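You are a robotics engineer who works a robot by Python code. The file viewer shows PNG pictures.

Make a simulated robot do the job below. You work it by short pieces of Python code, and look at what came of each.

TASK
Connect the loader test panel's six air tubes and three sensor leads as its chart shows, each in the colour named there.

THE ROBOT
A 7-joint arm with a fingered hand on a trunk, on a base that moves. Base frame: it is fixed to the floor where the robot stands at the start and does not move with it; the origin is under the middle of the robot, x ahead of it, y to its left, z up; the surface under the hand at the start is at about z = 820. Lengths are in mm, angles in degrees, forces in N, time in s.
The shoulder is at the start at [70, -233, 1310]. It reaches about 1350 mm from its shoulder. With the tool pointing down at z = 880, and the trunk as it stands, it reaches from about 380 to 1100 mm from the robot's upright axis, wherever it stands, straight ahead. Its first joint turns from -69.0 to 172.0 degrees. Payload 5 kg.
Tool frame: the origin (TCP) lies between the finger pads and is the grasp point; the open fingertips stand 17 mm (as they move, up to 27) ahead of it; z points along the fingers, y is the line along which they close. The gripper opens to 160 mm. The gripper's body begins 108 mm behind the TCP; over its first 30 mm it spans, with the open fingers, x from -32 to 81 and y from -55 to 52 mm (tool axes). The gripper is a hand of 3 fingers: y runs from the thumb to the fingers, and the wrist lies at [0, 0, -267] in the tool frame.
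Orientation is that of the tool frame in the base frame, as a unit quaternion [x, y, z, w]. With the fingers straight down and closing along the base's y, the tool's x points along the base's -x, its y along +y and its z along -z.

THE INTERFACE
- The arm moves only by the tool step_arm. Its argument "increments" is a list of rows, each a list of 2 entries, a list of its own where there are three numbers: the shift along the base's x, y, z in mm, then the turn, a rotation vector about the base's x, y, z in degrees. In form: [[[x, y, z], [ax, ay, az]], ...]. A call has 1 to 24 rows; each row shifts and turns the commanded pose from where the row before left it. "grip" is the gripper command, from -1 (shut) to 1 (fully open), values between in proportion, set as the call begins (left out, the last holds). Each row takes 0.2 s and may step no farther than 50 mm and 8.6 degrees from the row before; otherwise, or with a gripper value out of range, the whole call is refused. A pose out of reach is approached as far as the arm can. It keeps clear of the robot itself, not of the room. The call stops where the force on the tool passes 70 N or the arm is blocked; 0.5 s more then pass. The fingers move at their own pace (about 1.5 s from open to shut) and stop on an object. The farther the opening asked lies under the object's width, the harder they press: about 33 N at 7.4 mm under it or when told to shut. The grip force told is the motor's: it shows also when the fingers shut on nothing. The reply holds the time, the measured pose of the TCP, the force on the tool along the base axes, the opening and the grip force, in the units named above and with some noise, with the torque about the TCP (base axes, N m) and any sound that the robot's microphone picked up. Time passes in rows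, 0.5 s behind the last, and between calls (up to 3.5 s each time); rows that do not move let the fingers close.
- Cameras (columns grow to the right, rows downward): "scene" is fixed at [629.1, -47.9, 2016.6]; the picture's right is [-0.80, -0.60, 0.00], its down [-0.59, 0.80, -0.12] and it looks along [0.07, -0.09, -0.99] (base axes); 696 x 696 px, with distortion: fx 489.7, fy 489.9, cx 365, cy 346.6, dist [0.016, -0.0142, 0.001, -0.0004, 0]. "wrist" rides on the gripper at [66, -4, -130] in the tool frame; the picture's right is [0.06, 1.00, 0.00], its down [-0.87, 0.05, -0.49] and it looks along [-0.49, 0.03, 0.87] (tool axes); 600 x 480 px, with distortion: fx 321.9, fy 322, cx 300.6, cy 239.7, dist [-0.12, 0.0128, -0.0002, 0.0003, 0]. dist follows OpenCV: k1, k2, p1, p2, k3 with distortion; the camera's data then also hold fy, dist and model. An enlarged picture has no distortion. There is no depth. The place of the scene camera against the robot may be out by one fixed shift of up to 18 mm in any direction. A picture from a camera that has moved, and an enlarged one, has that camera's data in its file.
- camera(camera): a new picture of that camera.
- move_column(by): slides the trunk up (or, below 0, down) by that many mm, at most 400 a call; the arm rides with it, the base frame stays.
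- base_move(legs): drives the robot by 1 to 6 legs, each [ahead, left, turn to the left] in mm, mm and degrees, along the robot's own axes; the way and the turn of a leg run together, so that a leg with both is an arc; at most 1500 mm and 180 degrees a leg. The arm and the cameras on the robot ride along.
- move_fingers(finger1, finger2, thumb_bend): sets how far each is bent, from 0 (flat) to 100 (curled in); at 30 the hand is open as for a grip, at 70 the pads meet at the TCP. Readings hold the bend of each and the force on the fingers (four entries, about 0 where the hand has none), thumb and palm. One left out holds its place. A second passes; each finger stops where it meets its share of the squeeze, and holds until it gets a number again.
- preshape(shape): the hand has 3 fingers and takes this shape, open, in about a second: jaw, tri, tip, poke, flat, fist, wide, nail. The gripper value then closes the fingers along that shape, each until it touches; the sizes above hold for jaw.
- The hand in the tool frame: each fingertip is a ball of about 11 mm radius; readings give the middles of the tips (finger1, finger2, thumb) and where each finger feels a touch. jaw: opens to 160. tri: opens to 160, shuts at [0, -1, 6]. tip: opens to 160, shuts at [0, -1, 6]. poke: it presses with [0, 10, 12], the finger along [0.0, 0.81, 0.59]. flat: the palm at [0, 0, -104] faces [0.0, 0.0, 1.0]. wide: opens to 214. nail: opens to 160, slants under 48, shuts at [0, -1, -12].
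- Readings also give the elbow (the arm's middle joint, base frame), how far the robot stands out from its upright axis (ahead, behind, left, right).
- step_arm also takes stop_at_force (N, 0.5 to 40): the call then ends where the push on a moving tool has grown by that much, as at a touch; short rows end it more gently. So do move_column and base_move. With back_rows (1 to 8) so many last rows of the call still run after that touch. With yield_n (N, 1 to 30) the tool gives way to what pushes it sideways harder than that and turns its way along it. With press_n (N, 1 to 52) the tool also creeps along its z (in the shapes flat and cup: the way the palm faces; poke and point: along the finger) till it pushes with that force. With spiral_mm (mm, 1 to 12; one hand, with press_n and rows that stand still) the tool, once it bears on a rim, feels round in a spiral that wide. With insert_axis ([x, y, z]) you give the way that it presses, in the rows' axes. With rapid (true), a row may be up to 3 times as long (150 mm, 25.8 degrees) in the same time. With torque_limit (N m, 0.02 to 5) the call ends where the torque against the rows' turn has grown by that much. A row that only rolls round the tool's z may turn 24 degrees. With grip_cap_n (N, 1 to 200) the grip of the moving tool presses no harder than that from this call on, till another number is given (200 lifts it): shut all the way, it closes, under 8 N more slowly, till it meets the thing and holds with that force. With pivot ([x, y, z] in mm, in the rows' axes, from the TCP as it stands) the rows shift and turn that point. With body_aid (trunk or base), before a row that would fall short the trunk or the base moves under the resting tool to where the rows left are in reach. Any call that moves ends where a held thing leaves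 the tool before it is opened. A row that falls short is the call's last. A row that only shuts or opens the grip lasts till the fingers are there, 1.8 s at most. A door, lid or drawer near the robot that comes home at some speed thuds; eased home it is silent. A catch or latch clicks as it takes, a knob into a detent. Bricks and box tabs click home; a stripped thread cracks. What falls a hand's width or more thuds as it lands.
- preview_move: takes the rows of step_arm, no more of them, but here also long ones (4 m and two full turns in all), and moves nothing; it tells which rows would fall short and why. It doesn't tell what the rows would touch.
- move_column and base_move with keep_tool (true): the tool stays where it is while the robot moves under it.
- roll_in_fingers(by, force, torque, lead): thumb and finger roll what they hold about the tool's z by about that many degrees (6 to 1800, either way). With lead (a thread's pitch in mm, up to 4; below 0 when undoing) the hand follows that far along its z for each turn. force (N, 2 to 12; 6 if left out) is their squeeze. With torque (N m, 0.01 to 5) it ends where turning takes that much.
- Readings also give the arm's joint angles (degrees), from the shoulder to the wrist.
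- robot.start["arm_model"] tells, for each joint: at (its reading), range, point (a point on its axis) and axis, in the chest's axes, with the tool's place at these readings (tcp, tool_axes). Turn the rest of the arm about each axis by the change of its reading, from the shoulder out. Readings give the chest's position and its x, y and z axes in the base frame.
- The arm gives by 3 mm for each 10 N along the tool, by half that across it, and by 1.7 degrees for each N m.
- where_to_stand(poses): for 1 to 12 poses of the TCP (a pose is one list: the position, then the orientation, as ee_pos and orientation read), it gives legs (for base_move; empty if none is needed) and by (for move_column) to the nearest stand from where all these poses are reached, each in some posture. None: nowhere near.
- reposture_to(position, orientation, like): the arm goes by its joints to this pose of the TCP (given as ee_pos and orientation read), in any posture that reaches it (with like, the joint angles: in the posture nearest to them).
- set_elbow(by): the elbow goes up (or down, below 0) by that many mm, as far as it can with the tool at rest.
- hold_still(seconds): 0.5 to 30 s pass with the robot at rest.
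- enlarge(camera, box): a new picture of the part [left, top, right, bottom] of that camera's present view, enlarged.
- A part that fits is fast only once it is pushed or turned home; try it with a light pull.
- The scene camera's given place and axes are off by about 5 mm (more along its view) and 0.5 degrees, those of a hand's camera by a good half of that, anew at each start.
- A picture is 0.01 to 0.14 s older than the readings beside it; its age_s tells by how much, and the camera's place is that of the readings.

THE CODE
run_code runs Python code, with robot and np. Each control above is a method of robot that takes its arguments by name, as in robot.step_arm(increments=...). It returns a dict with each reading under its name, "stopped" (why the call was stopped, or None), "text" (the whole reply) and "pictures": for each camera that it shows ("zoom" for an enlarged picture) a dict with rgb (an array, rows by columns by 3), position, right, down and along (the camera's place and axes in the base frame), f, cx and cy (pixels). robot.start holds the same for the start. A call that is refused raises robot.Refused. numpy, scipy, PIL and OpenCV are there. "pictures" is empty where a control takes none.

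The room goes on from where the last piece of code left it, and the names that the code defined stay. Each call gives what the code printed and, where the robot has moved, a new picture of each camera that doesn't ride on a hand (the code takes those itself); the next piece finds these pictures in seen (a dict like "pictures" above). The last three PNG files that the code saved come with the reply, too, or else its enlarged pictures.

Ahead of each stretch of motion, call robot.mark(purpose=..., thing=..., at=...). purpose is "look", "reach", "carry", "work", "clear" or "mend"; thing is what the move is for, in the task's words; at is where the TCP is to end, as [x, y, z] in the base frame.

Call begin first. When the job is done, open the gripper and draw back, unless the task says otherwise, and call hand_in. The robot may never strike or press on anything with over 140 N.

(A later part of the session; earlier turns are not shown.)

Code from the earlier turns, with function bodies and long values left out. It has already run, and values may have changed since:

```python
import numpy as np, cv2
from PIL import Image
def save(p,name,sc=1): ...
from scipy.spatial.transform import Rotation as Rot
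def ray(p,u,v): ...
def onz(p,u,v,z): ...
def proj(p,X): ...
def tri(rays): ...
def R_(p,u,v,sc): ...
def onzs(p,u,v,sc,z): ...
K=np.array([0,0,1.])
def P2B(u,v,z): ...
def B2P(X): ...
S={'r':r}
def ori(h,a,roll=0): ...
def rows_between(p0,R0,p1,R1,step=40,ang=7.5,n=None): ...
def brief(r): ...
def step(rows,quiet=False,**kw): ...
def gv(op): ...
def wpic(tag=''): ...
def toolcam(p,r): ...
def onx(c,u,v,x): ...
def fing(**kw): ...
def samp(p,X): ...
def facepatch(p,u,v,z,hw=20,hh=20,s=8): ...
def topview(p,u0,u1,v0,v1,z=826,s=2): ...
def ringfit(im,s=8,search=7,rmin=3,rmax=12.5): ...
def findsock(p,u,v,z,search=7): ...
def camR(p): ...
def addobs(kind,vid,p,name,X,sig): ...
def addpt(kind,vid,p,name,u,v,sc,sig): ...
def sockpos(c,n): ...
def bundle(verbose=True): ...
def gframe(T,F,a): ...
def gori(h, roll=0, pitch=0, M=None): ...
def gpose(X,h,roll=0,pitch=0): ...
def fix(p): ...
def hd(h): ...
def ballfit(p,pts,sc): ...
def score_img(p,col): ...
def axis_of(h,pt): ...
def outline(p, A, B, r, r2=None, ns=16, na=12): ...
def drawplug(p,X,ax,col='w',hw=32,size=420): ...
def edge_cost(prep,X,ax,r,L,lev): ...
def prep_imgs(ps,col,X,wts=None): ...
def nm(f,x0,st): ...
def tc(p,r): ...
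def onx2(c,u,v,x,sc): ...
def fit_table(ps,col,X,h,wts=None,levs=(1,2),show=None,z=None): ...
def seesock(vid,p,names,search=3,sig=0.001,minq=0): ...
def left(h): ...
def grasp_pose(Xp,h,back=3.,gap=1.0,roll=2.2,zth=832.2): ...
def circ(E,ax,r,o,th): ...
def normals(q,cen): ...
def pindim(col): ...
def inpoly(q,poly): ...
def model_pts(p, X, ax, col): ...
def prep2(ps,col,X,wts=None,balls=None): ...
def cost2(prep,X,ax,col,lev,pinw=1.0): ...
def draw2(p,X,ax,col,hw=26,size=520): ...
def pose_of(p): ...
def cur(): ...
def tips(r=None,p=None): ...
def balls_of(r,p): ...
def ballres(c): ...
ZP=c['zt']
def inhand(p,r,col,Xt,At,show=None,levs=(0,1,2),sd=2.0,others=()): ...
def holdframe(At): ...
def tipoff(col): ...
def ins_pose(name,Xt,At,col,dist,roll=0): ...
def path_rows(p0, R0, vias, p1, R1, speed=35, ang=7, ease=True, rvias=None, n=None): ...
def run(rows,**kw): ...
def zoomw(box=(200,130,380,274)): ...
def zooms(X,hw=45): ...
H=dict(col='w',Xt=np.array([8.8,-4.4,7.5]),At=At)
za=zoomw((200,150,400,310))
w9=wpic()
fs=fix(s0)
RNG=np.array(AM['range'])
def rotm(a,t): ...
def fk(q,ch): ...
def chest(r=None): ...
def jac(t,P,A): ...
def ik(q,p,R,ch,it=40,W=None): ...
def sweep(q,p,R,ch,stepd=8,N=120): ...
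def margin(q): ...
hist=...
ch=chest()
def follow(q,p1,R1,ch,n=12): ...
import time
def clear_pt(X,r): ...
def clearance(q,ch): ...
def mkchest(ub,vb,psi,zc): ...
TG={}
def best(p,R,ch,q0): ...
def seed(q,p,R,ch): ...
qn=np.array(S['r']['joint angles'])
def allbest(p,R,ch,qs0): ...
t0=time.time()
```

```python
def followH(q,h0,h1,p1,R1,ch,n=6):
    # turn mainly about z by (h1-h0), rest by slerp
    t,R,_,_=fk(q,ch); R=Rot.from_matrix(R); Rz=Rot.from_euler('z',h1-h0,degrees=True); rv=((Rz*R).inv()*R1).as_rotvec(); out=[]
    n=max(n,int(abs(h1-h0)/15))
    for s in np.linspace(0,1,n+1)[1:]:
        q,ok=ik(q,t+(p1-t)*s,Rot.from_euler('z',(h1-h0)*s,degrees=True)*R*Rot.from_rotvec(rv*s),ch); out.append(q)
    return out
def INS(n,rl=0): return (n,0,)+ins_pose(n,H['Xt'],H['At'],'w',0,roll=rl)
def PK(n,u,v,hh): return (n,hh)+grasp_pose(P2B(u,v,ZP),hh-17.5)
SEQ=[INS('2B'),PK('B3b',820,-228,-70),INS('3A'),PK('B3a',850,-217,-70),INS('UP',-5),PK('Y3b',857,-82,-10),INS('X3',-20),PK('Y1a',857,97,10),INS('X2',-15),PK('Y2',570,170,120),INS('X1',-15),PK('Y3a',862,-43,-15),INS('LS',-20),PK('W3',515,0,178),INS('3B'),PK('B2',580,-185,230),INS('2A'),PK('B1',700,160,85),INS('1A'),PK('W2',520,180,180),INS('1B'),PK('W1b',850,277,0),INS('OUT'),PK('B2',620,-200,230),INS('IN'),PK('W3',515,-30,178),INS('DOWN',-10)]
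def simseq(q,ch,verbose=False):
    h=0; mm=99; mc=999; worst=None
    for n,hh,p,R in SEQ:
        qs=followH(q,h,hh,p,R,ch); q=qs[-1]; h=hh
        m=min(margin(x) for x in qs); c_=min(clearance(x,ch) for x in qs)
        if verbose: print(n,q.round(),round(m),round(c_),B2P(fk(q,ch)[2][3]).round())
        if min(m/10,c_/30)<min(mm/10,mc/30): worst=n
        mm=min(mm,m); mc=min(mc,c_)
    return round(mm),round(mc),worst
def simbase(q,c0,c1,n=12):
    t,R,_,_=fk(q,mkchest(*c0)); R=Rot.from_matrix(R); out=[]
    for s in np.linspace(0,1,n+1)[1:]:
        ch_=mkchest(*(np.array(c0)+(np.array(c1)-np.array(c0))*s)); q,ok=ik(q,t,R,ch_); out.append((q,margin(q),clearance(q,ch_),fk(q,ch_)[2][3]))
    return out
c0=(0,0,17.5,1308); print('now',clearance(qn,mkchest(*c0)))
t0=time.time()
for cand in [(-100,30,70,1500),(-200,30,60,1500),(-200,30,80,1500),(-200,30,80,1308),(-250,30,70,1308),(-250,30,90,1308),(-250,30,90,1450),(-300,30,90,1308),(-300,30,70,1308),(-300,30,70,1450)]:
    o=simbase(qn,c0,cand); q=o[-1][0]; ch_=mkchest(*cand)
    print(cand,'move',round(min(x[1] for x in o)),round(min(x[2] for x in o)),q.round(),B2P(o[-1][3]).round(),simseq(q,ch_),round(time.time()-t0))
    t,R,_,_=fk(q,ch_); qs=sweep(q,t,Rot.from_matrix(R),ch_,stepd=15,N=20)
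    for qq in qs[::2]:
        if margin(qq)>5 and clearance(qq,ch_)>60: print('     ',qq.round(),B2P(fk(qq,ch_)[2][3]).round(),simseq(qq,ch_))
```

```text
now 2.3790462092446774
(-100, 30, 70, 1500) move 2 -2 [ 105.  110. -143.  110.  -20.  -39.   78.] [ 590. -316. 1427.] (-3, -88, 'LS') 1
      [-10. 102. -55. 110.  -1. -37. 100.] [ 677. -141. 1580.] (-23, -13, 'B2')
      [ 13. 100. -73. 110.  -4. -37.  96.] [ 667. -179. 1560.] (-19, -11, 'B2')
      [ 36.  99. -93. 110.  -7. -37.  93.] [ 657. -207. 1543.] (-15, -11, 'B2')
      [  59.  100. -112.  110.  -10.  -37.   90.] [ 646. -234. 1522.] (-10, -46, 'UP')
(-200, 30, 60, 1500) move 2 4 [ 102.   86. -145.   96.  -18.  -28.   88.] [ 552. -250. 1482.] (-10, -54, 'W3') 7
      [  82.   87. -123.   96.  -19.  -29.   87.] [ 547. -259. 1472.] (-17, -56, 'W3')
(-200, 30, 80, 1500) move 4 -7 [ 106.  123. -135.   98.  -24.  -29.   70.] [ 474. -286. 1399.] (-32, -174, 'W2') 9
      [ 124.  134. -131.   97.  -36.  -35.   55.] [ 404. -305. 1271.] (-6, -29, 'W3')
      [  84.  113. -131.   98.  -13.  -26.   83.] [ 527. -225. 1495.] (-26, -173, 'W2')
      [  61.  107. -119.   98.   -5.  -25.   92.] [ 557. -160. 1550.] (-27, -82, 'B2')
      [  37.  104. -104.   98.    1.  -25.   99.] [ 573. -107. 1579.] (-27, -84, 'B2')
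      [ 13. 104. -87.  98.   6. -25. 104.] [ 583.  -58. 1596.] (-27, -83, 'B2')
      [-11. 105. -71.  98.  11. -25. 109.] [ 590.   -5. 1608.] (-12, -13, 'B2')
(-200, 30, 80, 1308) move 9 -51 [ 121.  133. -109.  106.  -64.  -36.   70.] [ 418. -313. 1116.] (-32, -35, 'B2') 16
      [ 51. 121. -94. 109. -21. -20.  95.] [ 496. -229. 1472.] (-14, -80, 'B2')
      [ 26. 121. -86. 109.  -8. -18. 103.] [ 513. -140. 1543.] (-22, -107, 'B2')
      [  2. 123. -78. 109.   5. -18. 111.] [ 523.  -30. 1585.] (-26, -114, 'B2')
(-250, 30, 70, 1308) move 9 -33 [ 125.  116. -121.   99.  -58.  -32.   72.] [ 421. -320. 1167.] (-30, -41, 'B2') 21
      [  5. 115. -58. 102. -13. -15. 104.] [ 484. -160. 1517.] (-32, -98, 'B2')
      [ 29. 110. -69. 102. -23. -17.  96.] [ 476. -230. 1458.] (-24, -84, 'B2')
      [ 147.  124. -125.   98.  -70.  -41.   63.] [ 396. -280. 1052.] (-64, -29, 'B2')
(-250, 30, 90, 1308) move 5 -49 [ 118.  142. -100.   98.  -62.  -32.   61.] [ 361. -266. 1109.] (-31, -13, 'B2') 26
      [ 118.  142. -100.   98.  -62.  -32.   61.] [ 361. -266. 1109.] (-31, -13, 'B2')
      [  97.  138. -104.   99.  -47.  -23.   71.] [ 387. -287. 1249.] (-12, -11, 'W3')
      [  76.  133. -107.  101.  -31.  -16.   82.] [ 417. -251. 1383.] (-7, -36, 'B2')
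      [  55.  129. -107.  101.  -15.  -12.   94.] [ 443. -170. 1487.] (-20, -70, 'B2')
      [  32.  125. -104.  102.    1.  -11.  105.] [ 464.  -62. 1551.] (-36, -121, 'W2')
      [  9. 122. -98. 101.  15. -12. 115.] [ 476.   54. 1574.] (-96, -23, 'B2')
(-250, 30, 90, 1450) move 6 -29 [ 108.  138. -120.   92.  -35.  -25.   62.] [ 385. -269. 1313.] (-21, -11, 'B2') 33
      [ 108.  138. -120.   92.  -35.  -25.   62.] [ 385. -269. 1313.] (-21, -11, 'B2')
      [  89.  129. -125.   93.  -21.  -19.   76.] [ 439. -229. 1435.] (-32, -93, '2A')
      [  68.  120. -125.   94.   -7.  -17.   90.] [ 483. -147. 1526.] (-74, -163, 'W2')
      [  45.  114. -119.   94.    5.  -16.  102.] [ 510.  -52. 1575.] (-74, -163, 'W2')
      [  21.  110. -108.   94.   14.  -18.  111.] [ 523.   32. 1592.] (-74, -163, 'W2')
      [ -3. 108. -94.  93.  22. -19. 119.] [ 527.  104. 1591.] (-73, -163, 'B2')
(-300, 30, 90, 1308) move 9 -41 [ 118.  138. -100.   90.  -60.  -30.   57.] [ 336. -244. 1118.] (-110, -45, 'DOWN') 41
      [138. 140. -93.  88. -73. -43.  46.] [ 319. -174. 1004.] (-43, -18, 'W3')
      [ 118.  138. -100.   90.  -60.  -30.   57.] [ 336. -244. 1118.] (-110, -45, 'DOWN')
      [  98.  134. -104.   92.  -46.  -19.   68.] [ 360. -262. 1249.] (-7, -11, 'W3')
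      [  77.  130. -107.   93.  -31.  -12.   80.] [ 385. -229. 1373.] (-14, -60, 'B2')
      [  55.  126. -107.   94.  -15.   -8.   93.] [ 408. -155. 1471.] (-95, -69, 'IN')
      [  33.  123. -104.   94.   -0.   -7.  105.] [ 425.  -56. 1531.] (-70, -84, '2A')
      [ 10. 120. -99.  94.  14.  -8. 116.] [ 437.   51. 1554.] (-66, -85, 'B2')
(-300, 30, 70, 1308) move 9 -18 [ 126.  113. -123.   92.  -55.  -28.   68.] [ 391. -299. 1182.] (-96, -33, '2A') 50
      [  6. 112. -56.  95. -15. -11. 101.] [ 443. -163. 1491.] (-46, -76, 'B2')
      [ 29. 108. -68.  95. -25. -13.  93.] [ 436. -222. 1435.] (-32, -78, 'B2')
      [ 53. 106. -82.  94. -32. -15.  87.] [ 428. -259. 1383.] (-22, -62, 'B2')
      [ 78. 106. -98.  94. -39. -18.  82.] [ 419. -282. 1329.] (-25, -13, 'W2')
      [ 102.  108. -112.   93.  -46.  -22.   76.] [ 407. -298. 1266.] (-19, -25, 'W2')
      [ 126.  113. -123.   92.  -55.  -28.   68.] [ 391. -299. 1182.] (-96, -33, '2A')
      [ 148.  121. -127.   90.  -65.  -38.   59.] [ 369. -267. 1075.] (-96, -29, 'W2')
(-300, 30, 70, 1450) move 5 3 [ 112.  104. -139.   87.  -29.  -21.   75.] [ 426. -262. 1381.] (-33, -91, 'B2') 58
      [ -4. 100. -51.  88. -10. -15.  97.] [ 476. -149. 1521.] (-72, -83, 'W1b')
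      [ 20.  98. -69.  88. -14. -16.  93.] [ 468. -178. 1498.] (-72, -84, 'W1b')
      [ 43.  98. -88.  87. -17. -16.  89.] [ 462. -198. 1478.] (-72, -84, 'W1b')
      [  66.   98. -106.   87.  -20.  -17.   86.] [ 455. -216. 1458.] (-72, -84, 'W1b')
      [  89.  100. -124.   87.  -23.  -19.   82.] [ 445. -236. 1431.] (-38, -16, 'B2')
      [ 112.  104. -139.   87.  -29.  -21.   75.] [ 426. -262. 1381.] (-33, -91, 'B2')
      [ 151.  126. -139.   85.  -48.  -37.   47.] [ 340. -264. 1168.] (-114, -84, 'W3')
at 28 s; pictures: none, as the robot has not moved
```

```python
def to_top(q,ch,by=1e4,lim=False):
    t,R,P,A=fk(q,ch); R=Rot.from_matrix(R); z0=P[3][2]; q=np.array(q,float); out=[q]
    for i in range(60):
        _,_,P,A=fk(q,ch); n=np.linalg.svd(jac(t,P,A))[2][-1]
        g=(np.cross(A[:3],P[3]-P[:3]).T@n[:3])[2]
        if abs(g)<12 or P[3][2]-z0>=by: break
        q2,ok=ik(q+n*np.sign(g)*min(8,abs(g)/12),t,R,ch)
        if lim and margin(q2)<3: break
        q=q2; out.append(q)
    return q if not lim else out
def cyc(q,ch,verbose=False):
    h=0; res=[]
    for i,(n,hh,p,R) in enumerate(SEQ):
        qs=followH(q,h,hh,p,R,ch); q=qs[-1]; h=hh
        m=min(margin(x) for x in qs); c_=min(clearance(x,ch) for x in qs); res.append((m,c_,n))
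        if verbose: print(n,q.round(),round(m),round(c_),B2P(fk(q,ch)[2][3]).round())
        if i%2==0: q=to_top(q,ch)
    a=sorted(res)[:3]; b=sorted(res,key=lambda x:x[1])[:3]
    return [(round(x[0]),x[2]) for x in a],[(round(x[1]),x[2]) for x in b]
SEQ[19]=PK('W2',520,120,180)
t0=time.time()
for cand in [(-100,30,70,1500),(-100,30,85,1500),(-200,30,60,1500),(-200,30,80,1500),(-150,30,75,1400),(-200,30,80,1308),(-150,-60,80,1500),(-100,-100,90,1500),(-50,-50,80,1530),(-250,30,90,1450)]:
    o=simbase(qn,c0,cand); ch_=mkchest(*cand); q=to_top(o[-1][0],ch_)
    print(cand,q.round(),cyc(q,ch_),round(time.time()-t0))
cand=(-150,30,78,1500); o=simbase(qn,c0,cand); ch_=mkchest(*cand); q=to_top(o[-1][0],ch_); cyc(q,ch_,True)
```

```text
(-100, 30, 70, 1500) [-53. 118. -33. 110.  14. -38. 116.] ([(-47, 'B2'), (-41, 'IN'), (-32, 'W2')], [(-165, 'W2'), (-105, '1B'), (-92, 'B2')]) 1
(-100, 30, 85, 1500) [ 11. 106. -96. 110.  16. -35. 105.] ([(-22, 'B2'), (-17, 'W3'), (-13, '2A')], [(-125, 'B2'), (-104, '2A'), (-37, 'W2')]) 3
(-200, 30, 60, 1500) [ 115.   51. -199.   97.   10.  -27.  123.] ([(-33, 'X2'), (-26, 'Y1a'), (-24, 'B3a')], [(-88, 'W2'), (-56, 'B2'), (-31, 'B2')]) 4
(-200, 30, 80, 1500) [-20. 106. -65.  98.  13. -26. 112.] ([(-40, 'B2'), (-34, 'IN'), (-29, 'W2')], [(-124, 'W2'), (-84, 'B2'), (-57, '2A')]) 5
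(-150, 30, 75, 1400) [-27. 120. -58. 111.  14. -29. 115.] ([(-39, 'B2'), (-33, 'IN'), (-22, 'B2')], [(-149, 'W2'), (-100, 'B2'), (-74, '1B')]) 6
(-200, 30, 80, 1308) [-10. 125. -75. 109.  13. -19. 116.] ([(-35, 'B2'), (-29, 'IN'), (-26, 'B2')], [(-136, 'W2'), (-115, 'B2'), (-104, 'B2')]) 7
(-150, -60, 80, 1500) [-45. 113. -41. 103.   9. -33. 123.] ([(-45, 'B2'), (-40, 'IN'), (-32, 'W2')], [(-110, 'W2'), (-55, 'B2'), (-50, '1B')]) 9
(-100, -100, 90, 1500) [-15. 107. -69. 108.   8. -37. 120.] ([(-27, 'B2'), (-22, 'W2'), (-20, 'IN')], [(-90, 'W2'), (-20, '1B'), (-13, 'W3')]) 10
(-50, -50, 80, 1530) [-31. 104. -46. 112.   6. -43. 112.] ([(-42, 'B2'), (-37, 'IN'), (-35, 'W2')], [(-155, 'W2'), (-104, '1B'), (-70, 'B2')]) 11
(-250, 30, 90, 1450) [  20.  110. -107.   94.   14.  -18.  111.] ([(-114, '1B'), (-113, 'B2'), (-112, '1A')], [(-187, 'IN'), (-53, '2A'), (-11, 'B2')]) 13
2B [-30. 108. -61.  99.  12. -27. 121.] 36 100 [ 642.   19. 1613.]
B3b [-26. 100. -70.  96. -18. -28. 180.] -8 116 [ 646.  -28. 1553.]
3A [-31. 107. -66.  98.  18. -26. 120.] 1 100 [ 643.   17. 1609.]
B3a [-20. 100. -72.  93. -20. -26. 178.] -6 111 [ 645.  -37. 1551.]
UP [-32. 117. -91. 102.  39. -21. 120.] 3 117 [ 623.   55. 1686.]
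Y3b [  16.   99. -114.   95.   30.  -28.  103.] 30 114 [ 633.  -97. 1551.]
X3 [  13.  104. -112.   93.    7.  -24.  104.] 33 99 [ 624. -103. 1599.]
Y1a [  23.   99. -105.   95.   23.  -20.   83.] 34 106 [ 634.  -96. 1544.]
X2 [  19.  106. -113.   94.    8.  -23.  103.] 34 99 [ 619. -116. 1607.]
Y2 [ 10.  98. -81.  98.  -2.  36. -13.] 29 120 [ 641.  -68. 1539.]
X1 [  18.  106. -106.   96.    2.  -25.  104.] 34 99 [ 620. -110. 1611.]
Y3a [  20.  100. -110.   97.   19.  -31.  107.] 37 104 [ 631. -100. 1557.]
LS [  12.  119. -110.  101.    8.  -18.  100.] 28 112 [ 575. -118. 1734.]
W3 [-20.  98. -50. 102. -40.  29. -75.] 12 -10 [ 648.  -28. 1537.]
3B [  13.  105. -101.   97.   14.  -23.  108.] 29 97 [ 624.  -97. 1609.]
B2 [ -33.  100.  -51.  107.  -44.   -2. -118.] 14 9 [ 649.  -11. 1543.]
2A [ 33. 103. -98.  99.  -8. -27. 106.] 29 10 [ 623. -120. 1576.]
B1 [-44. 100. -50.  88.  42.  24.  34.] 22 94 [ 651.   -3. 1533.]
1A [-28. 105. -42.  98.  -9. -28. 121.] 24 100 [ 645.   15. 1594.]
W2 [-96. 150. -44.  98.  59.  27. -23.] -30 -153 [ 486.  443. 1422.]
1B [-52. 116. -40.  99.   8. -28. 133.] -28 -82 [ 637.  131. 1613.]
W1b [-62. 110. -19.  96.   8. -33. 116.] 4 106 [ 648.  113. 1556.]
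OUT [-36. 128. -55. 108.   8. -22. 136.] 12 115 [ 585.  156. 1750.]
B2 [-109.  142.  -44.  103.   31.    5.  -86.] -43 -71 [ 532.  361. 1339.]
IN [-24. 122. -50. 107.  -7. -21. 131.] -37 -37 [ 598.   79. 1744.]
W3 [-85. 128. -36. 103.  28.  31. -47.] -19 13 [ 606.  277. 1498.]
DOWN [-45. 116. -87. 100.  42. -23. 122.] -11 -2 [ 634.   89. 1647.]
at 28 s; pictures: none, as the robot has not moved
```

```python
def rep(tag,q,ch): print(tag,np.round(q),'m',round(margin(q)),'cl',round(clearance(q,ch)),B2P(fk(q,ch)[2][3]).round())
c0=(0,0,17.5,1308)
for cand in [(-100,15,82,1500),(-100,15,82,1450)]:
  for order in ('elbow,col,base','elbow,base,col'):
    print(cand,order)
    q=to_top(qn,mkchest(*c0),by=70,lim=True)[-1]; rep(' elbow',q,mkchest(*c0))
    mid=(0,0,17.5,cand[3]) if order=='elbow,col,base' else cand[:3]+(1308,)
    for a,b in ((c0,mid),(mid,cand)):
        o=simbase(q,a,b,n=12)
        for k in (3,7,11): rep('   ',o[k][0],mkchest(*(np.array(a)+(np.array(b)-np.array(a))*(k+1)/12)))
        q=o[-1][0]
    for by in (50,100,150): rep(' up%d'%by,to_top(q,mkchest(*cand),by=by),mkchest(*cand))
print(proj(fs,[P2B(-380,15,0),P2B(-380,15,1300),P2B(-280,0,0)]))
```

```text
(-100, 15, 82, 1500) elbow,col,base
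 elbow [ 114.   24. -141.  113.  -35.  -30.  125.] m 6 cl 70 [ 665. -250. 1495.]
    [ 108.   23. -143.  110.  -31.  -33.  123.] m 4 cl 85 [ 680. -235. 1511.]
    [ 103.   22. -144.  106.  -27.  -36.  120.] m 3 cl 100 [ 691. -220. 1526.]
    [  97.   20. -146.  102.  -23.  -37.  118.] m 1 cl 115 [ 697. -205. 1539.]
    [ 103.   44. -158.  109.  -16.  -41.  116.] m -11 cl 143 [ 725. -168. 1563.]
    [ 125.   74. -184.  112.   -9.  -41.  104.] m -29 cl 139 [ 712. -181. 1559.]
    [ 143.   70. -238.  110.   21.  -38.  115.] m 25 cl 143 [ 688.   89. 1621.]
 up50 [ 144.   70. -238.  110.   21.  -38.  115.] m 25 cl 143 [ 688.   86. 1621.]
 up100 [ 144.   70. -238.  110.   21.  -38.  115.] m 25 cl 143 [ 688.   86. 1621.]
 up150 [ 144.   70. -238.  110.   21.  -38.  115.] m 25 cl 143 [ 688.   86. 1621.]
(-100, 15, 82, 1500) elbow,base,col
 elbow [ 114.   24. -141.  113.  -35.  -30.  125.] m 6 cl 70 [ 665. -250. 1495.]
    [ 124.   51. -157.  120.  -35.  -34.  121.] m -10 cl 60 [ 685. -260. 1487.]
    [ 176.   70. -214.  123.  -30.  -35.  110.] m -6 cl 50 [ 655. -270. 1481.]
    [ 186.   54. -262.  122.    6.  -28.  110.] m -108 cl 143 [ 609.  -38. 1606.]
    [ 185.   61. -263.  119.    8.  -31.  108.] m -109 cl 143 [ 642.  -36. 1611.]
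    [ 185.   68. -264.  115.   10.  -34.  107.] m -109 cl 143 [ 667.  -33. 1613.]
    [ 184.   75. -265.  110.   11.  -36.  105.] m -110 cl 143 [ 685.  -30. 1614.]
 up50 [ 169.   74. -254.  110.   15.  -36.  109.] m 1 cl 143 [ 688.   10. 1620.]
 up100 [ 169.   74. -254.  110.   15.  -36.  109.] m 1 cl 143 [ 688.   10. 1620.]
 up150 [ 169.   74. -254.  110.   15.  -36.  109.] m 1 cl 143 [ 688.   10. 1620.]
(-100, 15, 82, 1450) elbow,col,base
 elbow [ 114.   24. -141.  113.  -35.  -30.  125.] m 6 cl 70 [ 665. -250. 1495.]
    [ 110.   23. -142.  111.  -32.  -32.  123.] m 5 cl 81 [ 677. -239. 1507.]
    [ 106.   22. -143.  108.  -29.  -34.  122.] m 4 cl 92 [ 686. -228. 1518.]
    [ 102.   21. -144.  105.  -26.  -36.  120.] m 3 cl 103 [ 693. -217. 1529.]
    [ 109.   46. -158.  112.  -20.  -40.  117.] m -11 cl 126 [ 718. -194. 1547.]
    [ 145.   77. -195.  116.  -16.  -41.  102.] m -18 cl 88 [ 695. -232. 1524.]
    [ 154.   66. -246.  113.   20.  -36.  114.] m 16 cl 143 [ 675.   78. 1621.]
 up50 [ 154.   66. -246.  113.   20.  -36.  114.] m 16 cl 143 [ 675.   78. 1621.]
 up100 [ 154.   66. -246.  113.   20.  -36.  114.] m 16 cl 143 [ 675.   78. 1621.]
 up150 [ 154.   66. -246.  113.   20.  -36.  114.] m 16 cl 143 [ 675.   78. 1621.]
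(-100, 15, 82, 1450) elbow,base,col
 elbow [ 114.   24. -141.  113.  -35.  -30.  125.] m 6 cl 70 [ 665. -250. 1495.]
    [ 124.   51. -157.  120.  -35.  -34.  121.] m -10 cl 60 [ 685. -260. 1487.]
    [ 176.   70. -214.  123.  -30.  -35.  110.] m -6 cl 50 [ 655. -270. 1481.]
    [ 186.   54. -262.  122.    6.  -28.  110.] m -108 cl 143 [ 609.  -38. 1606.]
    [ 185.   59. -263.  119.    7.  -31.  109.] m -109 cl 143 [ 634.  -37. 1610.]
    [ 185.   64. -264.  117.    9.  -33.  108.] m -109 cl 143 [ 655.  -35. 1612.]
    [ 185.   69. -264.  114.   10.  -35.  106.] m -109 cl 143 [ 672.  -33. 1614.]
 up50 [ 169.   68. -254.  114.   15.  -35.  110.] m 1 cl 143 [ 675.   21. 1621.]
 up100 [ 169.   68. -254.  114.   15.  -35.  110.] m 1 cl 143 [ 675.   21. 1621.]
 up150 [ 169.   68. -254.  114.   15.  -35.  110.] m 1 cl 143 [ 675.   21. 1621.]
[[543.86 597.02]
 [867.4  944.18]
 [531.03 572.53]]
at 28 s; pictures: none, as the robot has not moved
```

```python
def ikl(q,p,R,ch,it=60,pad=1.0):
    q=np.array(q,float); Rm=R.as_matrix(); lo=RNG[:,0]+pad; hi=RNG[:,1]-pad
    for _ in range(it):
        t,Rq,P,A=fk(q,ch); e=np.r_[(p-t)/300,Rot.from_matrix(Rm@Rq.T).as_rotvec()]
        if np.linalg.norm(e)<3e-4: return q,True
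        J=jac(t,P,A); free=np.ones(7,bool)
        for k in range(3):
            Jf=J*free; dq=Jf.T@np.linalg.solve(Jf@Jf.T+1e-4*np.eye(6),e)
            bad=((q<=lo+1e-6)&(dq<0))|((q>=hi-1e-6)&(dq>0))
            if not bad.any(): break
            free&=~bad
        q=np.clip(q+np.degrees(dq*min(1,.2/(np.abs(dq).max()+1e-9))),np.minimum(lo,q),np.maximum(hi,q))
    return q,False
def simbase(q,c0,c1,n=24):
    t,R,_,_=fk(q,mkchest(*c0)); R=Rot.from_matrix(R); out=[]
    for s in np.linspace(0,1,n+1)[1:]:
        ch_=mkchest(*(np.array(c0)+(np.array(c1)-np.array(c0))*s)); q,ok=ikl(q,t,R,ch_); out.append((q,margin(q),clearance(q,ch_),fk(q,ch_)[2][3],ok))
    return out
def smin(q,ch):
    t,R,P,A=fk(q,ch); return np.linalg.svd(jac(t,P,A))[1][-1]
for up in (25,50,70):
  for cand in [(-100,15,75,1500),(-150,15,70,1500),(-150,15,80,1500)]:
    q=to_top(qn,mkchest(*c0),by=up,lim=True)[-1]
    mid=(0,0,17.5,cand[3]); o=simbase(q,c0,mid,8); o2=simbase(o[-1][0],mid,cand)
    print(up,cand,[round(x[2]) for x in o[::3]+o2[::2]],all(x[4] for x in o+o2)); ch_=mkchest(*cand)
    rep('    end',o2[-1][0],ch_)
    for by in (50,100): 
        qq=to_top(o2[-1][0],ch_,by=by,lim=True)[-1]; rep('    up%d sv %.2f'%(by,smin(qq,ch_)),qq,ch_)
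```

```text
25 (-100, 15, 75, 1500) [27, 41, 58, 67, 73, 80, 85, 85, 75, 64, 53, 41, 26, 14, 12] True
    end [  99.  114. -138.  110.  -19.  -38.   79.] m 9 cl 14 [ 596. -306. 1442.]
    up50 sv 0.34 [  80.  107. -129.  110.  -12.  -37.   86.] m 18 cl 63 [ 631. -257. 1501.]
    up100 sv 0.34 [  55.  103. -112.  110.   -6.  -37.   92.] m 34 cl 115 [ 656. -205. 1544.]
25 (-150, 15, 70, 1500) [27, 41, 58, 67, 73, 78, 83, 87, 80, 73, 64, 56, 46, 35, 27] True
    end [ 103.  105. -141.  104.  -20.  -34.   81.] m 6 cl 26 [ 568. -294. 1444.]
    up50 sv 0.39 [  76.  100. -123.  104.  -15.  -33.   88.] m 24 cl 67 [ 594. -253. 1496.]
    up100 sv 0.38 [ 17.  98. -73. 104.  -8. -32.  96.] m 40 cl 126 [ 618. -194. 1545.]
25 (-150, 15, 80, 1500) [27, 41, 58, 67, 74, 81, 86, 81, 71, 60, 49, 35, 22, 18, 25] True
    end [  98.  120. -135.  104.  -19.  -33.   77.] m 12 cl 31 [ 541. -289. 1440.]
    up50 sv 0.39 [  86.  114. -132.  104.  -13.  -31.   83.] m 15 cl 69 [ 570. -251. 1490.]
    up100 sv 0.39 [  67.  109. -123.  104.   -7.  -31.   90.] m 24 cl 124 [ 599. -196. 1540.]
50 (-100, 15, 75, 1500) [50, 66, 82, 92, 100, 102, 94, 85, 75, 64, 53, 41, 26, 14, 12] True
    end [  99.  114. -138.  110.  -19.  -38.   79.] m 9 cl 14 [ 596. -306. 1442.]
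    up50 sv 0.34 [  80.  107. -129.  110.  -12.  -37.   86.] m 18 cl 63 [ 631. -257. 1501.]
    up100 sv 0.34 [  55.  103. -112.  110.   -6.  -37.   92.] m 34 cl 115 [ 656. -205. 1544.]
50 (-150, 15, 70, 1500) [50, 66, 82, 92, 99, 103, 96, 88, 81, 73, 64, 56, 46, 35, 27] True
    end [ 103.  105. -141.  104.  -20.  -34.   81.] m 6 cl 26 [ 568. -294. 1444.]
    up50 sv 0.39 [  76.  100. -123.  104.  -15.  -33.   88.] m 24 cl 67 [ 594. -253. 1496.]
    up100 sv 0.38 [ 17.  98. -73. 104.  -8. -32.  96.] m 40 cl 126 [ 618. -194. 1545.]
50 (-150, 15, 80, 1500) [50, 66, 82, 93, 101, 100, 91, 81, 71, 60, 49, 35, 22, 18, 25] True
    end [  98.  120. -135.  104.  -19.  -33.   77.] m 12 cl 31 [ 541. -289. 1440.]
    up50 sv 0.39 [  86.  114. -132.  104.  -13.  -31.   83.] m 15 cl 69 [ 570. -251. 1490.]
    up100 sv 0.39 [  67.  109. -123.  104.   -7.  -31.   90.] m 24 cl 124 [ 599. -196. 1540.]
70 (-100, 15, 75, 1500) [75, 92, 109, 115, 109, 102, 94, 85, 75, 64, 53, 41, 26, 14, 12] True
    end [  99.  114. -138.  110.  -19.  -38.   79.] m 9 cl 14 [ 596. -306. 1442.]
    up50 sv 0.34 [  80.  107. -129.  110.  -12.  -37.   86.] m 18 cl 63 [ 631. -257. 1501.]
    up100 sv 0.34 [  55.  103. -112.  110.   -6.  -37.   92.] m 34 cl 115 [ 656. -205. 1544.]
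70 (-150, 15, 70, 1500) [75, 92, 109, 115, 109, 103, 96, 88, 81, 73, 64, 56, 46, 35, 27] True
    end [ 103.  105. -141.  104.  -20.  -34.   81.] m 6 cl 26 [ 568. -294. 1444.]
    up50 sv 0.39 [  76.  100. -123.  104.  -15.  -33.   88.] m 24 cl 67 [ 594. -253. 1496.]
    up100 sv 0.38 [ 17.  98. -73. 104.  -8. -32.  96.] m 40 cl 126 [ 618. -194. 1545.]
70 (-150, 15, 80, 1500) [75, 92, 109, 115, 108, 100, 91, 81, 71, 60, 49, 35, 22, 18, 25] True
    end [  98.  120. -135.  104.  -19.  -33.   77.] m 12 cl 31 [ 541. -289. 1440.]
    up50 sv 0.39 [  86.  114. -132.  104.  -13.  -31.   83.] m 15 cl 69 [ 570. -251. 1490.]
    up100 sv 0.39 [  67.  109. -123.  104.   -7.  -31.   90.] m 24 cl 124 [ 599. -196. 1540.]
at 28 s; pictures: none, as the robot has not moved
```

```python
def state(r=None):
    r=r or S['r']; print('J',r['joint angles'],'elbow',B2P(r['elbow']).round(),'cl',round(clearance(r['joint angles'],chest(r))),'P',B2P(r['ee_pos']),'base',r['robot x, y, heading'],'ff',r['finger forces'],'stop',r['stopped'],[l for l in r['text'].split('\n') if 'lean' in l or 'sound' in l or 'heard' in l])
robot.mark(purpose='mend',thing='elbow clear of the partition',at=S['r']['ee_pos'])
S['r']=robot.set_elbow(by=45); state()
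S['r']=robot.move_column(by=190,keep_tool=True); state(); print(S['r']['text'])
```

```text
J [108.8, 29.2, -132.7, 112.5, -41.4, -31.7, 121.0] elbow [ 675. -293. 1448.] cl 25 P [849.27 131.47 888.3 ] base [1.1, 0.8, -0.1] ff [12.2, 0.1, 0.0, 0.0, 14.5, 0.0] stop None []
J [93.4, 25.2, -137.7, 101.7, -26.8, -38.8, 112.1] elbow [ 695. -252. 1502.] cl 67 P [849.12 131.94 888.3 ] base [1.1, 0.8, -0.1] ff [12.4, 0.0, 0.0, 0.0, 14.3, 0.0] stop None []
clock: 32.9
ee_pos: [849.5, -129.5, 888.3]
orientation: [0.371, 0.874, 0.152, 0.276]
contact_force: [0.1, -0.2, 0.4]
moment: [0.02, -0.02, 0.01]
opening: 12.2
grip_force: 13.3
shape: fingers
bend: [72.0, 100.0, 65.0]
finger forces: [12.4, 0.0, 0.0, 0.0, 14.3, 0.0]
fingertips: [[15.1, 5.8, 1.9], [-14.9, -24.7, -53.2], [0.4, -16.9, -1.6]]
touch: [[11.8, 0.2, 8.3], -, [7.0, -11.2, 8.0]]
joint angles: [93.4, 25.2, -137.7, 101.7, -26.8, -38.8, 112.1]
elbow: [586.8, -448.8, 1502.1]
trunk travel left (down, up): [-889.0, 51.0]
robot x, y, heading: [1.1, 0.8, -0.1]
stands out: [873.0, 280.0, 280.0, 551.0]
chest position: [7.4, -6.0, 1499.7]
chest axes: [[1.0, 0.0, -0.0051], [0.0, 1.0, 0.0033], [0.0051, -0.0033, 1.0]]
stops so far: 1
at 33 s; pictures: scene
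```

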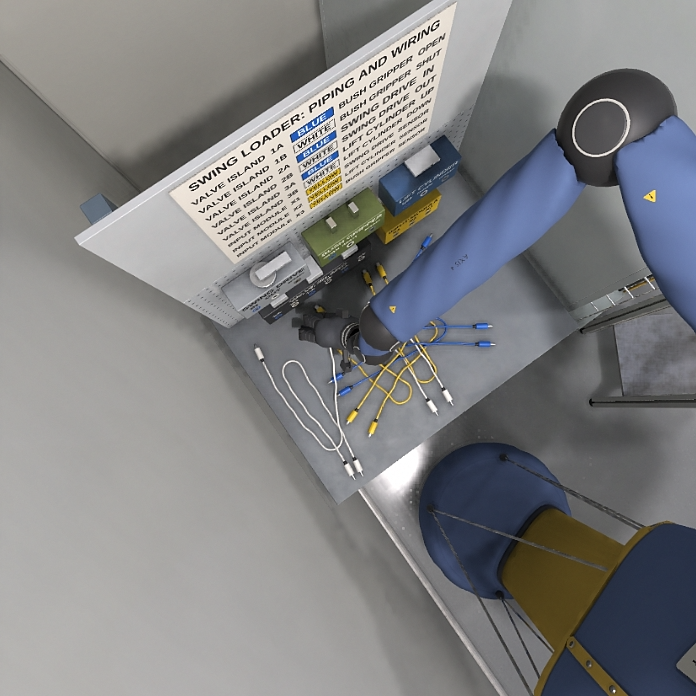

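```python
q=np.array(S['r']['joint angles']); o=simbase(q,(0,0,17.5,1500),(-150,-10,55.5,1500)); print([round(x[2]) for x in o[::2]],o[-1][0].round())
th=np.radians(38); D=Rot.from_euler('z',-th/2).apply(P2B(-150,-10,0))/(np.sin(th/2)/(th/2)); print(D)
S['r']=robot.base_move(legs=[[float(D[0]),float(D[1]),38.]],keep_tool=True); state(); print(S['r']['text'])
w10=wpic(); save(w10,'a.png',1.5)
```

```text
[72, 76, 80, 84, 88, 91, 89, 85, 81, 76, 72, 68] [ 100.   75. -146.  101.  -19.  -34.   97.]
[-128.88   82.69    0.  ]
J [99.4, 76.0, -144.7, 100.7, -19.3, -33.9, 96.1] elbow [ 616. -265. 1497.] cl 52 P [848.78 126.38 888.  ] base [-148.1, 32.6, 37.5] ff [12.4, 0.0, 0.0, 0.1, 14.1, 0.0] stop None []
clock: 38.8
ee_pos: [847.5, -134.7, 888.0]
orientation: [0.371, 0.873, 0.152, 0.276]
contact_force: [-0.7, -0.2, 0.6]
moment: [-0.01, -0.01, -0.03]
opening: 12.0
grip_force: 13.4
shape: fingers
bend: [72.0, 100.0, 65.0]
finger forces: [12.4, 0.0, 0.0, 0.1, 14.1, 0.0]
fingertips: [[15.1, 5.8, 1.9], [-14.9, -24.7, -53.2], [0.4, -16.9, -1.6]]
touch: [[12.0, -1.0, 8.2], -, [6.6, -10.7, 7.8]]
joint angles: [99.4, 76.0, -144.7, 100.7, -19.3, -33.9, 96.1]
elbow: [507.9, -437.9, 1496.6]
trunk travel left (down, up): [-891.0, 49.0]
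robot x, y, heading: [-148.1, 32.6, 37.5]
stands out: [720.0, 280.0, 280.0, 868.0]
chest position: [-138.1, 30.2, 1501.4]
chest axes: [[0.7912, 0.6116, -0.003], [-0.6116, 0.7912, 0.0063], [0.0062, -0.0031, 1.0]]
stops so far: 1
at 39 s; pictures: scene, a.png
```

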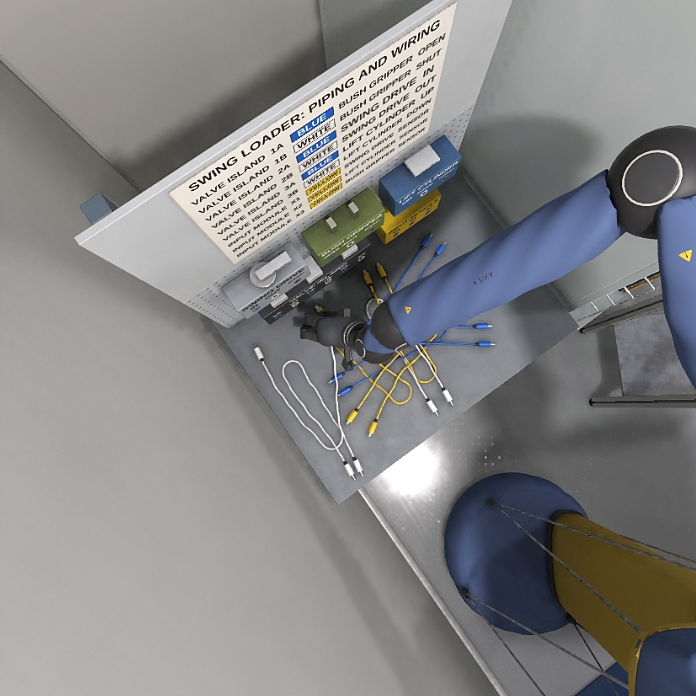

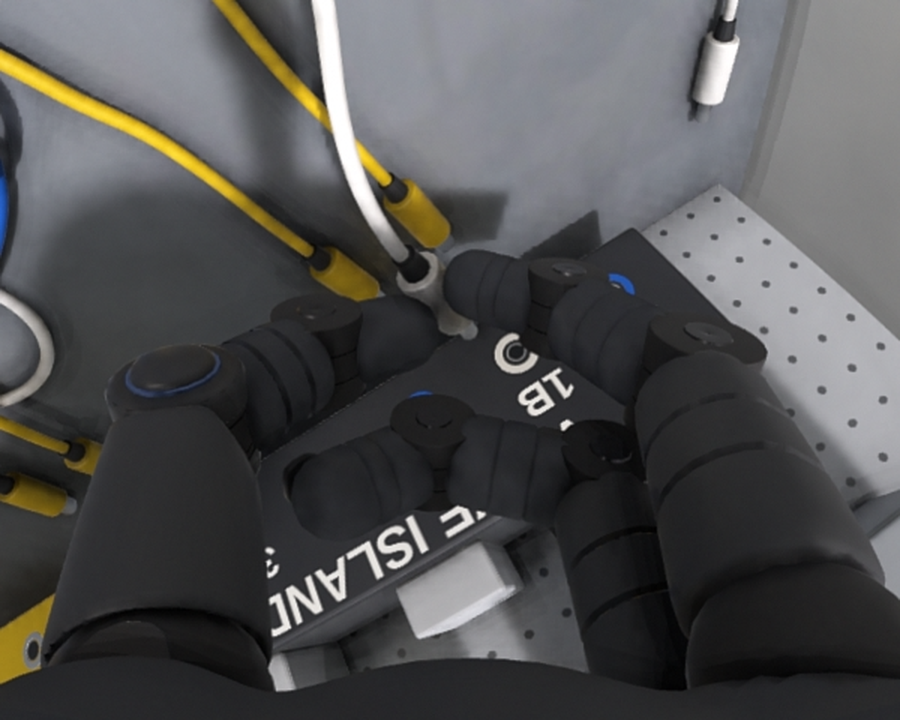

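```python
q=np.array(S['r']['joint angles']); bp=B2P([-148.1,32.6,0]); cA=(bp[0],bp[1],55.2,1501); rep('now',q,mkchest(*cA))
for d1,dv in ((8,25),(12,25),(15,30)):
    cB=(cA[0],cA[1]+dv,cA[2]+d1,1501); o=simbase(q,cA,cB,8); print(d1,[round(x[2]) for x in o]); rep('  ',o[-1][0],mkchest(*cB))
    for by in (20,40,60):
        q2=to_top(o[-1][0],mkchest(*cB),by=by,lim=False); rep('   up%d'%by,q2,mkchest(*cB))
        cC=(cB[0],cB[1],78,1501); o2=simbase(q2,cB,cC,8); rep('        then',o2[-1][0],mkchest(*cC))
```

```text
now [  99.   76. -145.  101.  -19.  -34.   96.] m 2 cl 54 [ 613. -266. 1497.]
8 [52, 50, 48, 45, 41, 38, 34, 31]
   [ 103.   94. -145.  103.  -19.  -34.   87.] m 2 cl 31 [ 587. -289. 1469.]
   up20 [  76.   92. -120.  103.  -18.  -34.   88.] m 27 cl 41 [ 592. -279. 1481.]
        then [  72.  108. -125.  105.   -9.  -31.   88.] m 22 cl 94 [ 591. -226. 1526.]
   up40 [  76.   92. -120.  103.  -18.  -34.   88.] m 27 cl 41 [ 592. -279. 1481.]
        then [  72.  108. -125.  105.   -9.  -31.   88.] m 22 cl 94 [ 591. -226. 1526.]
   up60 [  76.   92. -120.  103.  -18.  -34.   88.] m 27 cl 41 [ 592. -279. 1481.]
        then [  72.  108. -125.  105.   -9.  -31.   88.] m 22 cl 94 [ 591. -226. 1526.]
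12 [51, 48, 44, 39, 34, 28, 24, 20]
   [ 103.  101. -143.  104.  -20.  -35.   83.] m 4 cl 20 [ 572. -300. 1452.]
   up20 [  92.   99. -135.  104.  -18.  -34.   85.] m 12 cl 35 [ 583. -285. 1473.]
        then [  89.  114. -133.  104.  -15.  -32.   82.] m 14 cl 47 [ 563. -273. 1479.]
   up40 [  74.   97. -119.  104.  -16.  -33.   88.] m 28 cl 53 [ 593. -267. 1493.]
        then [  70.  108. -124.  105.   -9.  -31.   89.] m 23 cl 99 [ 593. -221. 1530.]
   up60 [ 45.  96. -94. 104. -13. -33.  91.] m 40 cl 74 [ 603. -246. 1513.]
        then [  39.  104. -103.  105.   -1.  -31.   97.] m 39 cl 146 [ 617. -153. 1574.]
15 [51, 46, 40, 34, 27, 21, 17, 16]
   [ 103.  107. -141.  104.  -20.  -34.   80.] m 6 cl 16 [ 559. -304. 1443.]
   up20 [  90.  103. -133.  104.  -17.  -33.   84.] m 14 cl 40 [ 576. -280. 1476.]
        then [  88.  113. -133.  104.  -14.  -32.   82.] m 14 cl 52 [ 564. -268. 1484.]
   up40 [  84.  102. -129.  104.  -16.  -33.   86.] m 18 cl 50 [ 583. -270. 1487.]
        then [  82.  111. -130.  104.  -12.  -31.   84.] m 17 cl 70 [ 575. -250. 1503.]
   up60 [  71.  100. -119.  104.  -13.  -33.   88.] m 28 cl 68 [ 593. -252. 1507.]
        then [  68.  108. -123.  105.   -8.  -31.   89.] m 24 cl 106 [ 593. -214. 1535.]
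at 39 s; pictures: none, as the robot has not moved
```

```python
th=np.radians(8); D=Rot.from_euler('z',-np.radians(37.5)-th/2).apply(P2B(0,30,0)); print(D)
S['r']=robot.base_move(legs=[[float(D[0]),float(D[1]),8.]],keep_tool=True); state()
S['r']=robot.set_elbow(by=30); state()
q=np.array(S['r']['joint angles']); b=S['r']['robot x, y, heading']; bp=B2P([b[0],b[1],0]); cA=(bp[0],bp[1],b[2]+17.7,1501); rep('now',q,mkchest(*cA))
o=simbase(q,cA,(cA[0],cA[1],80,1501),8); print([round(x[2]) for x in o]); rep('  ',o[-1][0],mkchest(cA[0],cA[1],80,1501))
```

```text
[25.72 15.45  0.  ]
J [98.4, 94.1, -140.0, 103.4, -19.1, -34.0, 85.9] elbow [ 586. -288. 1465.] cl 27 P [849.38 126.47 888.2 ] base [-138.6, 64.2, 46.0] ff [12.4, 0.1, 0.0, 0.1, 14.1, 0.1] stop None []
J [99.2, 93.8, -141.2, 103.2, -18.7, -34.0, 86.0] elbow [ 587. -283. 1469.] cl 30 P [849.61 126.75 888.4 ] base [-138.7, 64.1, 45.9] ff [12.4, 0.0, 0.0, 0.1, 14.1, 0.0] stop None []
now [  99.   94. -141.  103.  -19.  -34.   86.] m 6 cl 41 [ 587. -279. 1470.]
[37, 34, 32, 32, 32, 34, 37, 40]
   [  94.  119. -134.  104.  -17.  -32.   78.] m 13 cl 40 [ 545. -280. 1456.]
at 46 s; pictures: scene
```

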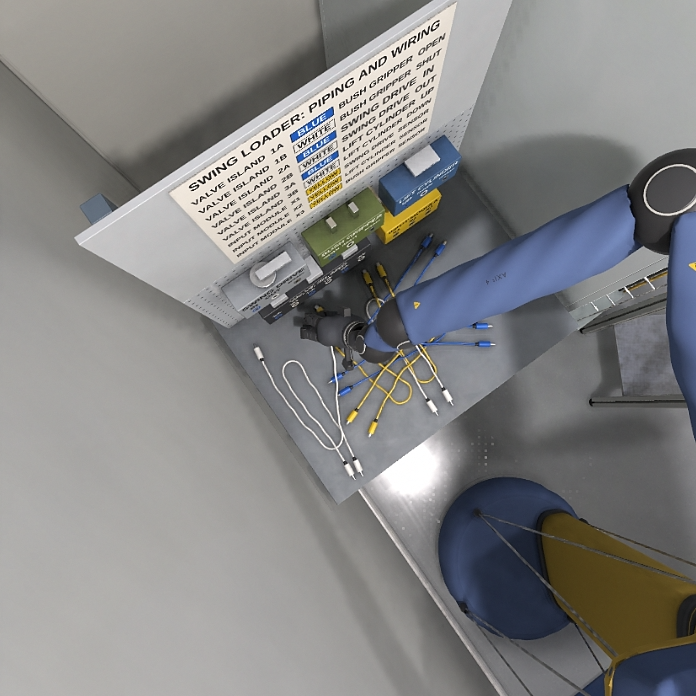

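```python
ch=chest(); q=np.array(S['r']['joint angles']); t,R,_,_=fk(q,ch); R=Rot.from_matrix(R)
qs=sweep(q,t,R,ch,stepd=15,N=24)
for qq in qs:
    dev=max(np.linalg.norm(fk(q+(qq-q)*s,ch)[0]-t) for s in np.linspace(0,1,11))
    if margin(qq)>0: rep('dev %.0f'%dev,qq,ch)
```

```text
dev 56 [-32.  97. -20. 103. -11. -32.  95.] m 34 cl 94 [ 619. -226. 1531.]
dev 35 [-21.  95. -29. 103. -13. -33.  93.] m 41 cl 75 [ 612. -245. 1515.]
dev 25 [-10.  94. -38. 103. -14. -33.  91.] m 41 cl 65 [ 608. -255. 1506.]
dev 20 [  1.  93. -49. 103. -15. -33.  90.] m 41 cl 60 [ 606. -260. 1501.]
dev 16 [ 12.  93. -59. 103. -15. -33.  90.] m 41 cl 56 [ 604. -264. 1497.]
dev 13 [ 23.  92. -69. 103. -16. -33.  89.] m 41 cl 52 [ 602. -268. 1494.]
dev 10 [ 34.  92. -79. 103. -16. -33.  89.] m 41 cl 50 [ 601. -270. 1491.]
dev 8 [ 45.  92. -90. 103. -16. -33.  89.] m 41 cl 47 [ 600. -273. 1488.]
dev 6 [  56.   92. -100.  103.  -17.  -34.   88.] m 41 cl 45 [ 599. -275. 1485.]
dev 4 [  66.   92. -111.  103.  -17.  -34.   88.] m 36 cl 42 [ 597. -278. 1482.]
dev 2 [  77.   93. -121.  103.  -18.  -34.   87.] m 26 cl 39 [ 596. -281. 1479.]
dev 1 [  88.   93. -131.  103.  -18.  -34.   87.] m 16 cl 35 [ 593. -285. 1475.]
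dev 0 [  99.   94. -141.  103.  -19.  -34.   86.] m 6 cl 30 [ 590. -290. 1468.]
dev 145 [ 161.  144. -143.  101.  -50.  -54.   37.] m 3 cl 119 [ 352. -285. 1072.]
at 46 s; pictures: none, as the robot has not moved
```

```python
like=[qq for qq in qs if abs(qq[0]-45)<4][0]
pr0=cur()
r=robot.reposture_to(position=S['r']['ee_pos'],orientation=S['r']['orientation'],like=like.round(1).tolist()); S['r']=r; state(); print(r['clock'],cur()[0]-pr0[0])
q=np.array(S['r']['joint angles']); b=S['r']['robot x, y, heading']; bp=B2P([b[0],b[1],0]); cA=(bp[0],bp[1],b[2]+17.7,1501); rep('now',q,mkchest(*cA))
o=simbase(q,cA,(cA[0],cA[1],80,1501),8); print([round(x[2]) for x in o]); rep('  ',o[-1][0],mkchest(cA[0],cA[1],80,1501))
```

```text
J [78.8, 92.5, -122.7, 102.9, -17.4, -33.6, 87.5] elbow [ 591. -274. 1482.] cl 39 P [849.73 126.68 888.1 ] base [-138.7, 64.1, 45.9] ff [12.4, 0.1, 0.0, 0.1, 14.2, 0.0] stop None []
51.0 [ 0.16 -2.33 -1.01]
now [  79.   92. -123.  103.  -17.  -34.   88.] m 24 cl 51 [ 592. -269. 1480.]
[56, 61, 67, 73, 80, 88, 96, 105]
   [  75.  111. -128.  104.   -8.  -30.   87.] m 19 cl 105 [ 587. -215. 1525.]
at 51 s; pictures: scene
```

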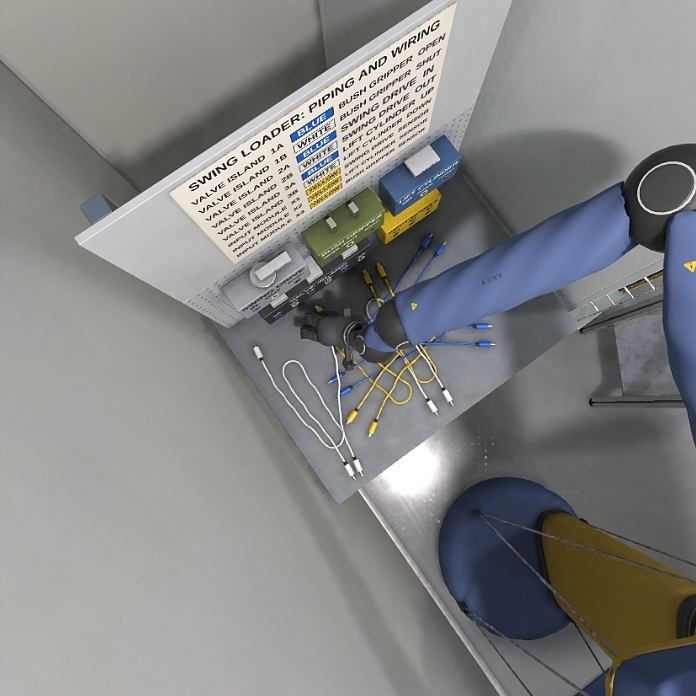

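```python
S['r']=robot.base_move(legs=[[0,0,17.]],keep_tool=True); state(); print(S['r']['text'])
za2=zoomw((200,150,400,310)); save(za2,'a.png',1.6)
tiles=[]
seesock('za',za,['1B'],sig=0.0006); seesock('w9',w9,['X1'],sig=0.002,minq=1e9)
seesock('za2',za2,['1B'],minq=1e9)
Image.fromarray(np.hstack(tiles)).save('b.png')
```

```text
J [74.5, 111.1, -128.9, 103.9, -7.3, -30.2, 86.9] elbow [ 590. -213. 1532.] cl 102 P [848.97 130.43 887.8 ] base [-137.3, 61.5, 63.1] ff [12.5, 0.0, 0.0, 0.1, 14.2, 0.0] stop None []
clock: 54.0
ee_pos: [848.9, -130.9, 887.8]
orientation: [0.367, 0.875, 0.151, 0.276]
contact_force: [-0.9, 0.4, -0.3]
moment: [0.02, 0.01, -0.02]
opening: 11.9
grip_force: 13.3
shape: fingers
bend: [73.0, 100.0, 65.0]
finger forces: [12.5, 0.0, 0.0, 0.1, 14.2, 0.0]
fingertips: [[15.1, 5.8, 1.9], [-14.9, -24.7, -53.2], [0.4, -16.9, -1.6]]
touch: [[10.7, 0.4, 8.4], -, [6.7, -11.5, 9.1]]
joint angles: [74.5, 111.1, -128.9, 103.9, -7.3, -30.2, 86.9]
elbow: [499.1, -380.2, 1531.6]
trunk travel left (down, up): [-898.0, 42.0]
robot x, y, heading: [-137.3, 61.5, 63.1]
stands out: [328.0, 280.0, 280.0, 984.0]
chest position: [-128.2, 59.3, 1508.5]
chest axes: [[0.4541, 0.8909, -0.0004], [-0.8909, 0.4541, 0.0069], [0.0063, -0.0028, 1.0]]
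stops so far: 1
za 1B off [ 0.    0.38 -0.28] q 1067.0
w9 X1 off [ 0.    1.45 -0.23] q 260.0
za2 1B off [ 0.    0.51 -0.95] q 1069.6
at 54 s; pictures: scene, a.png, b.png
```

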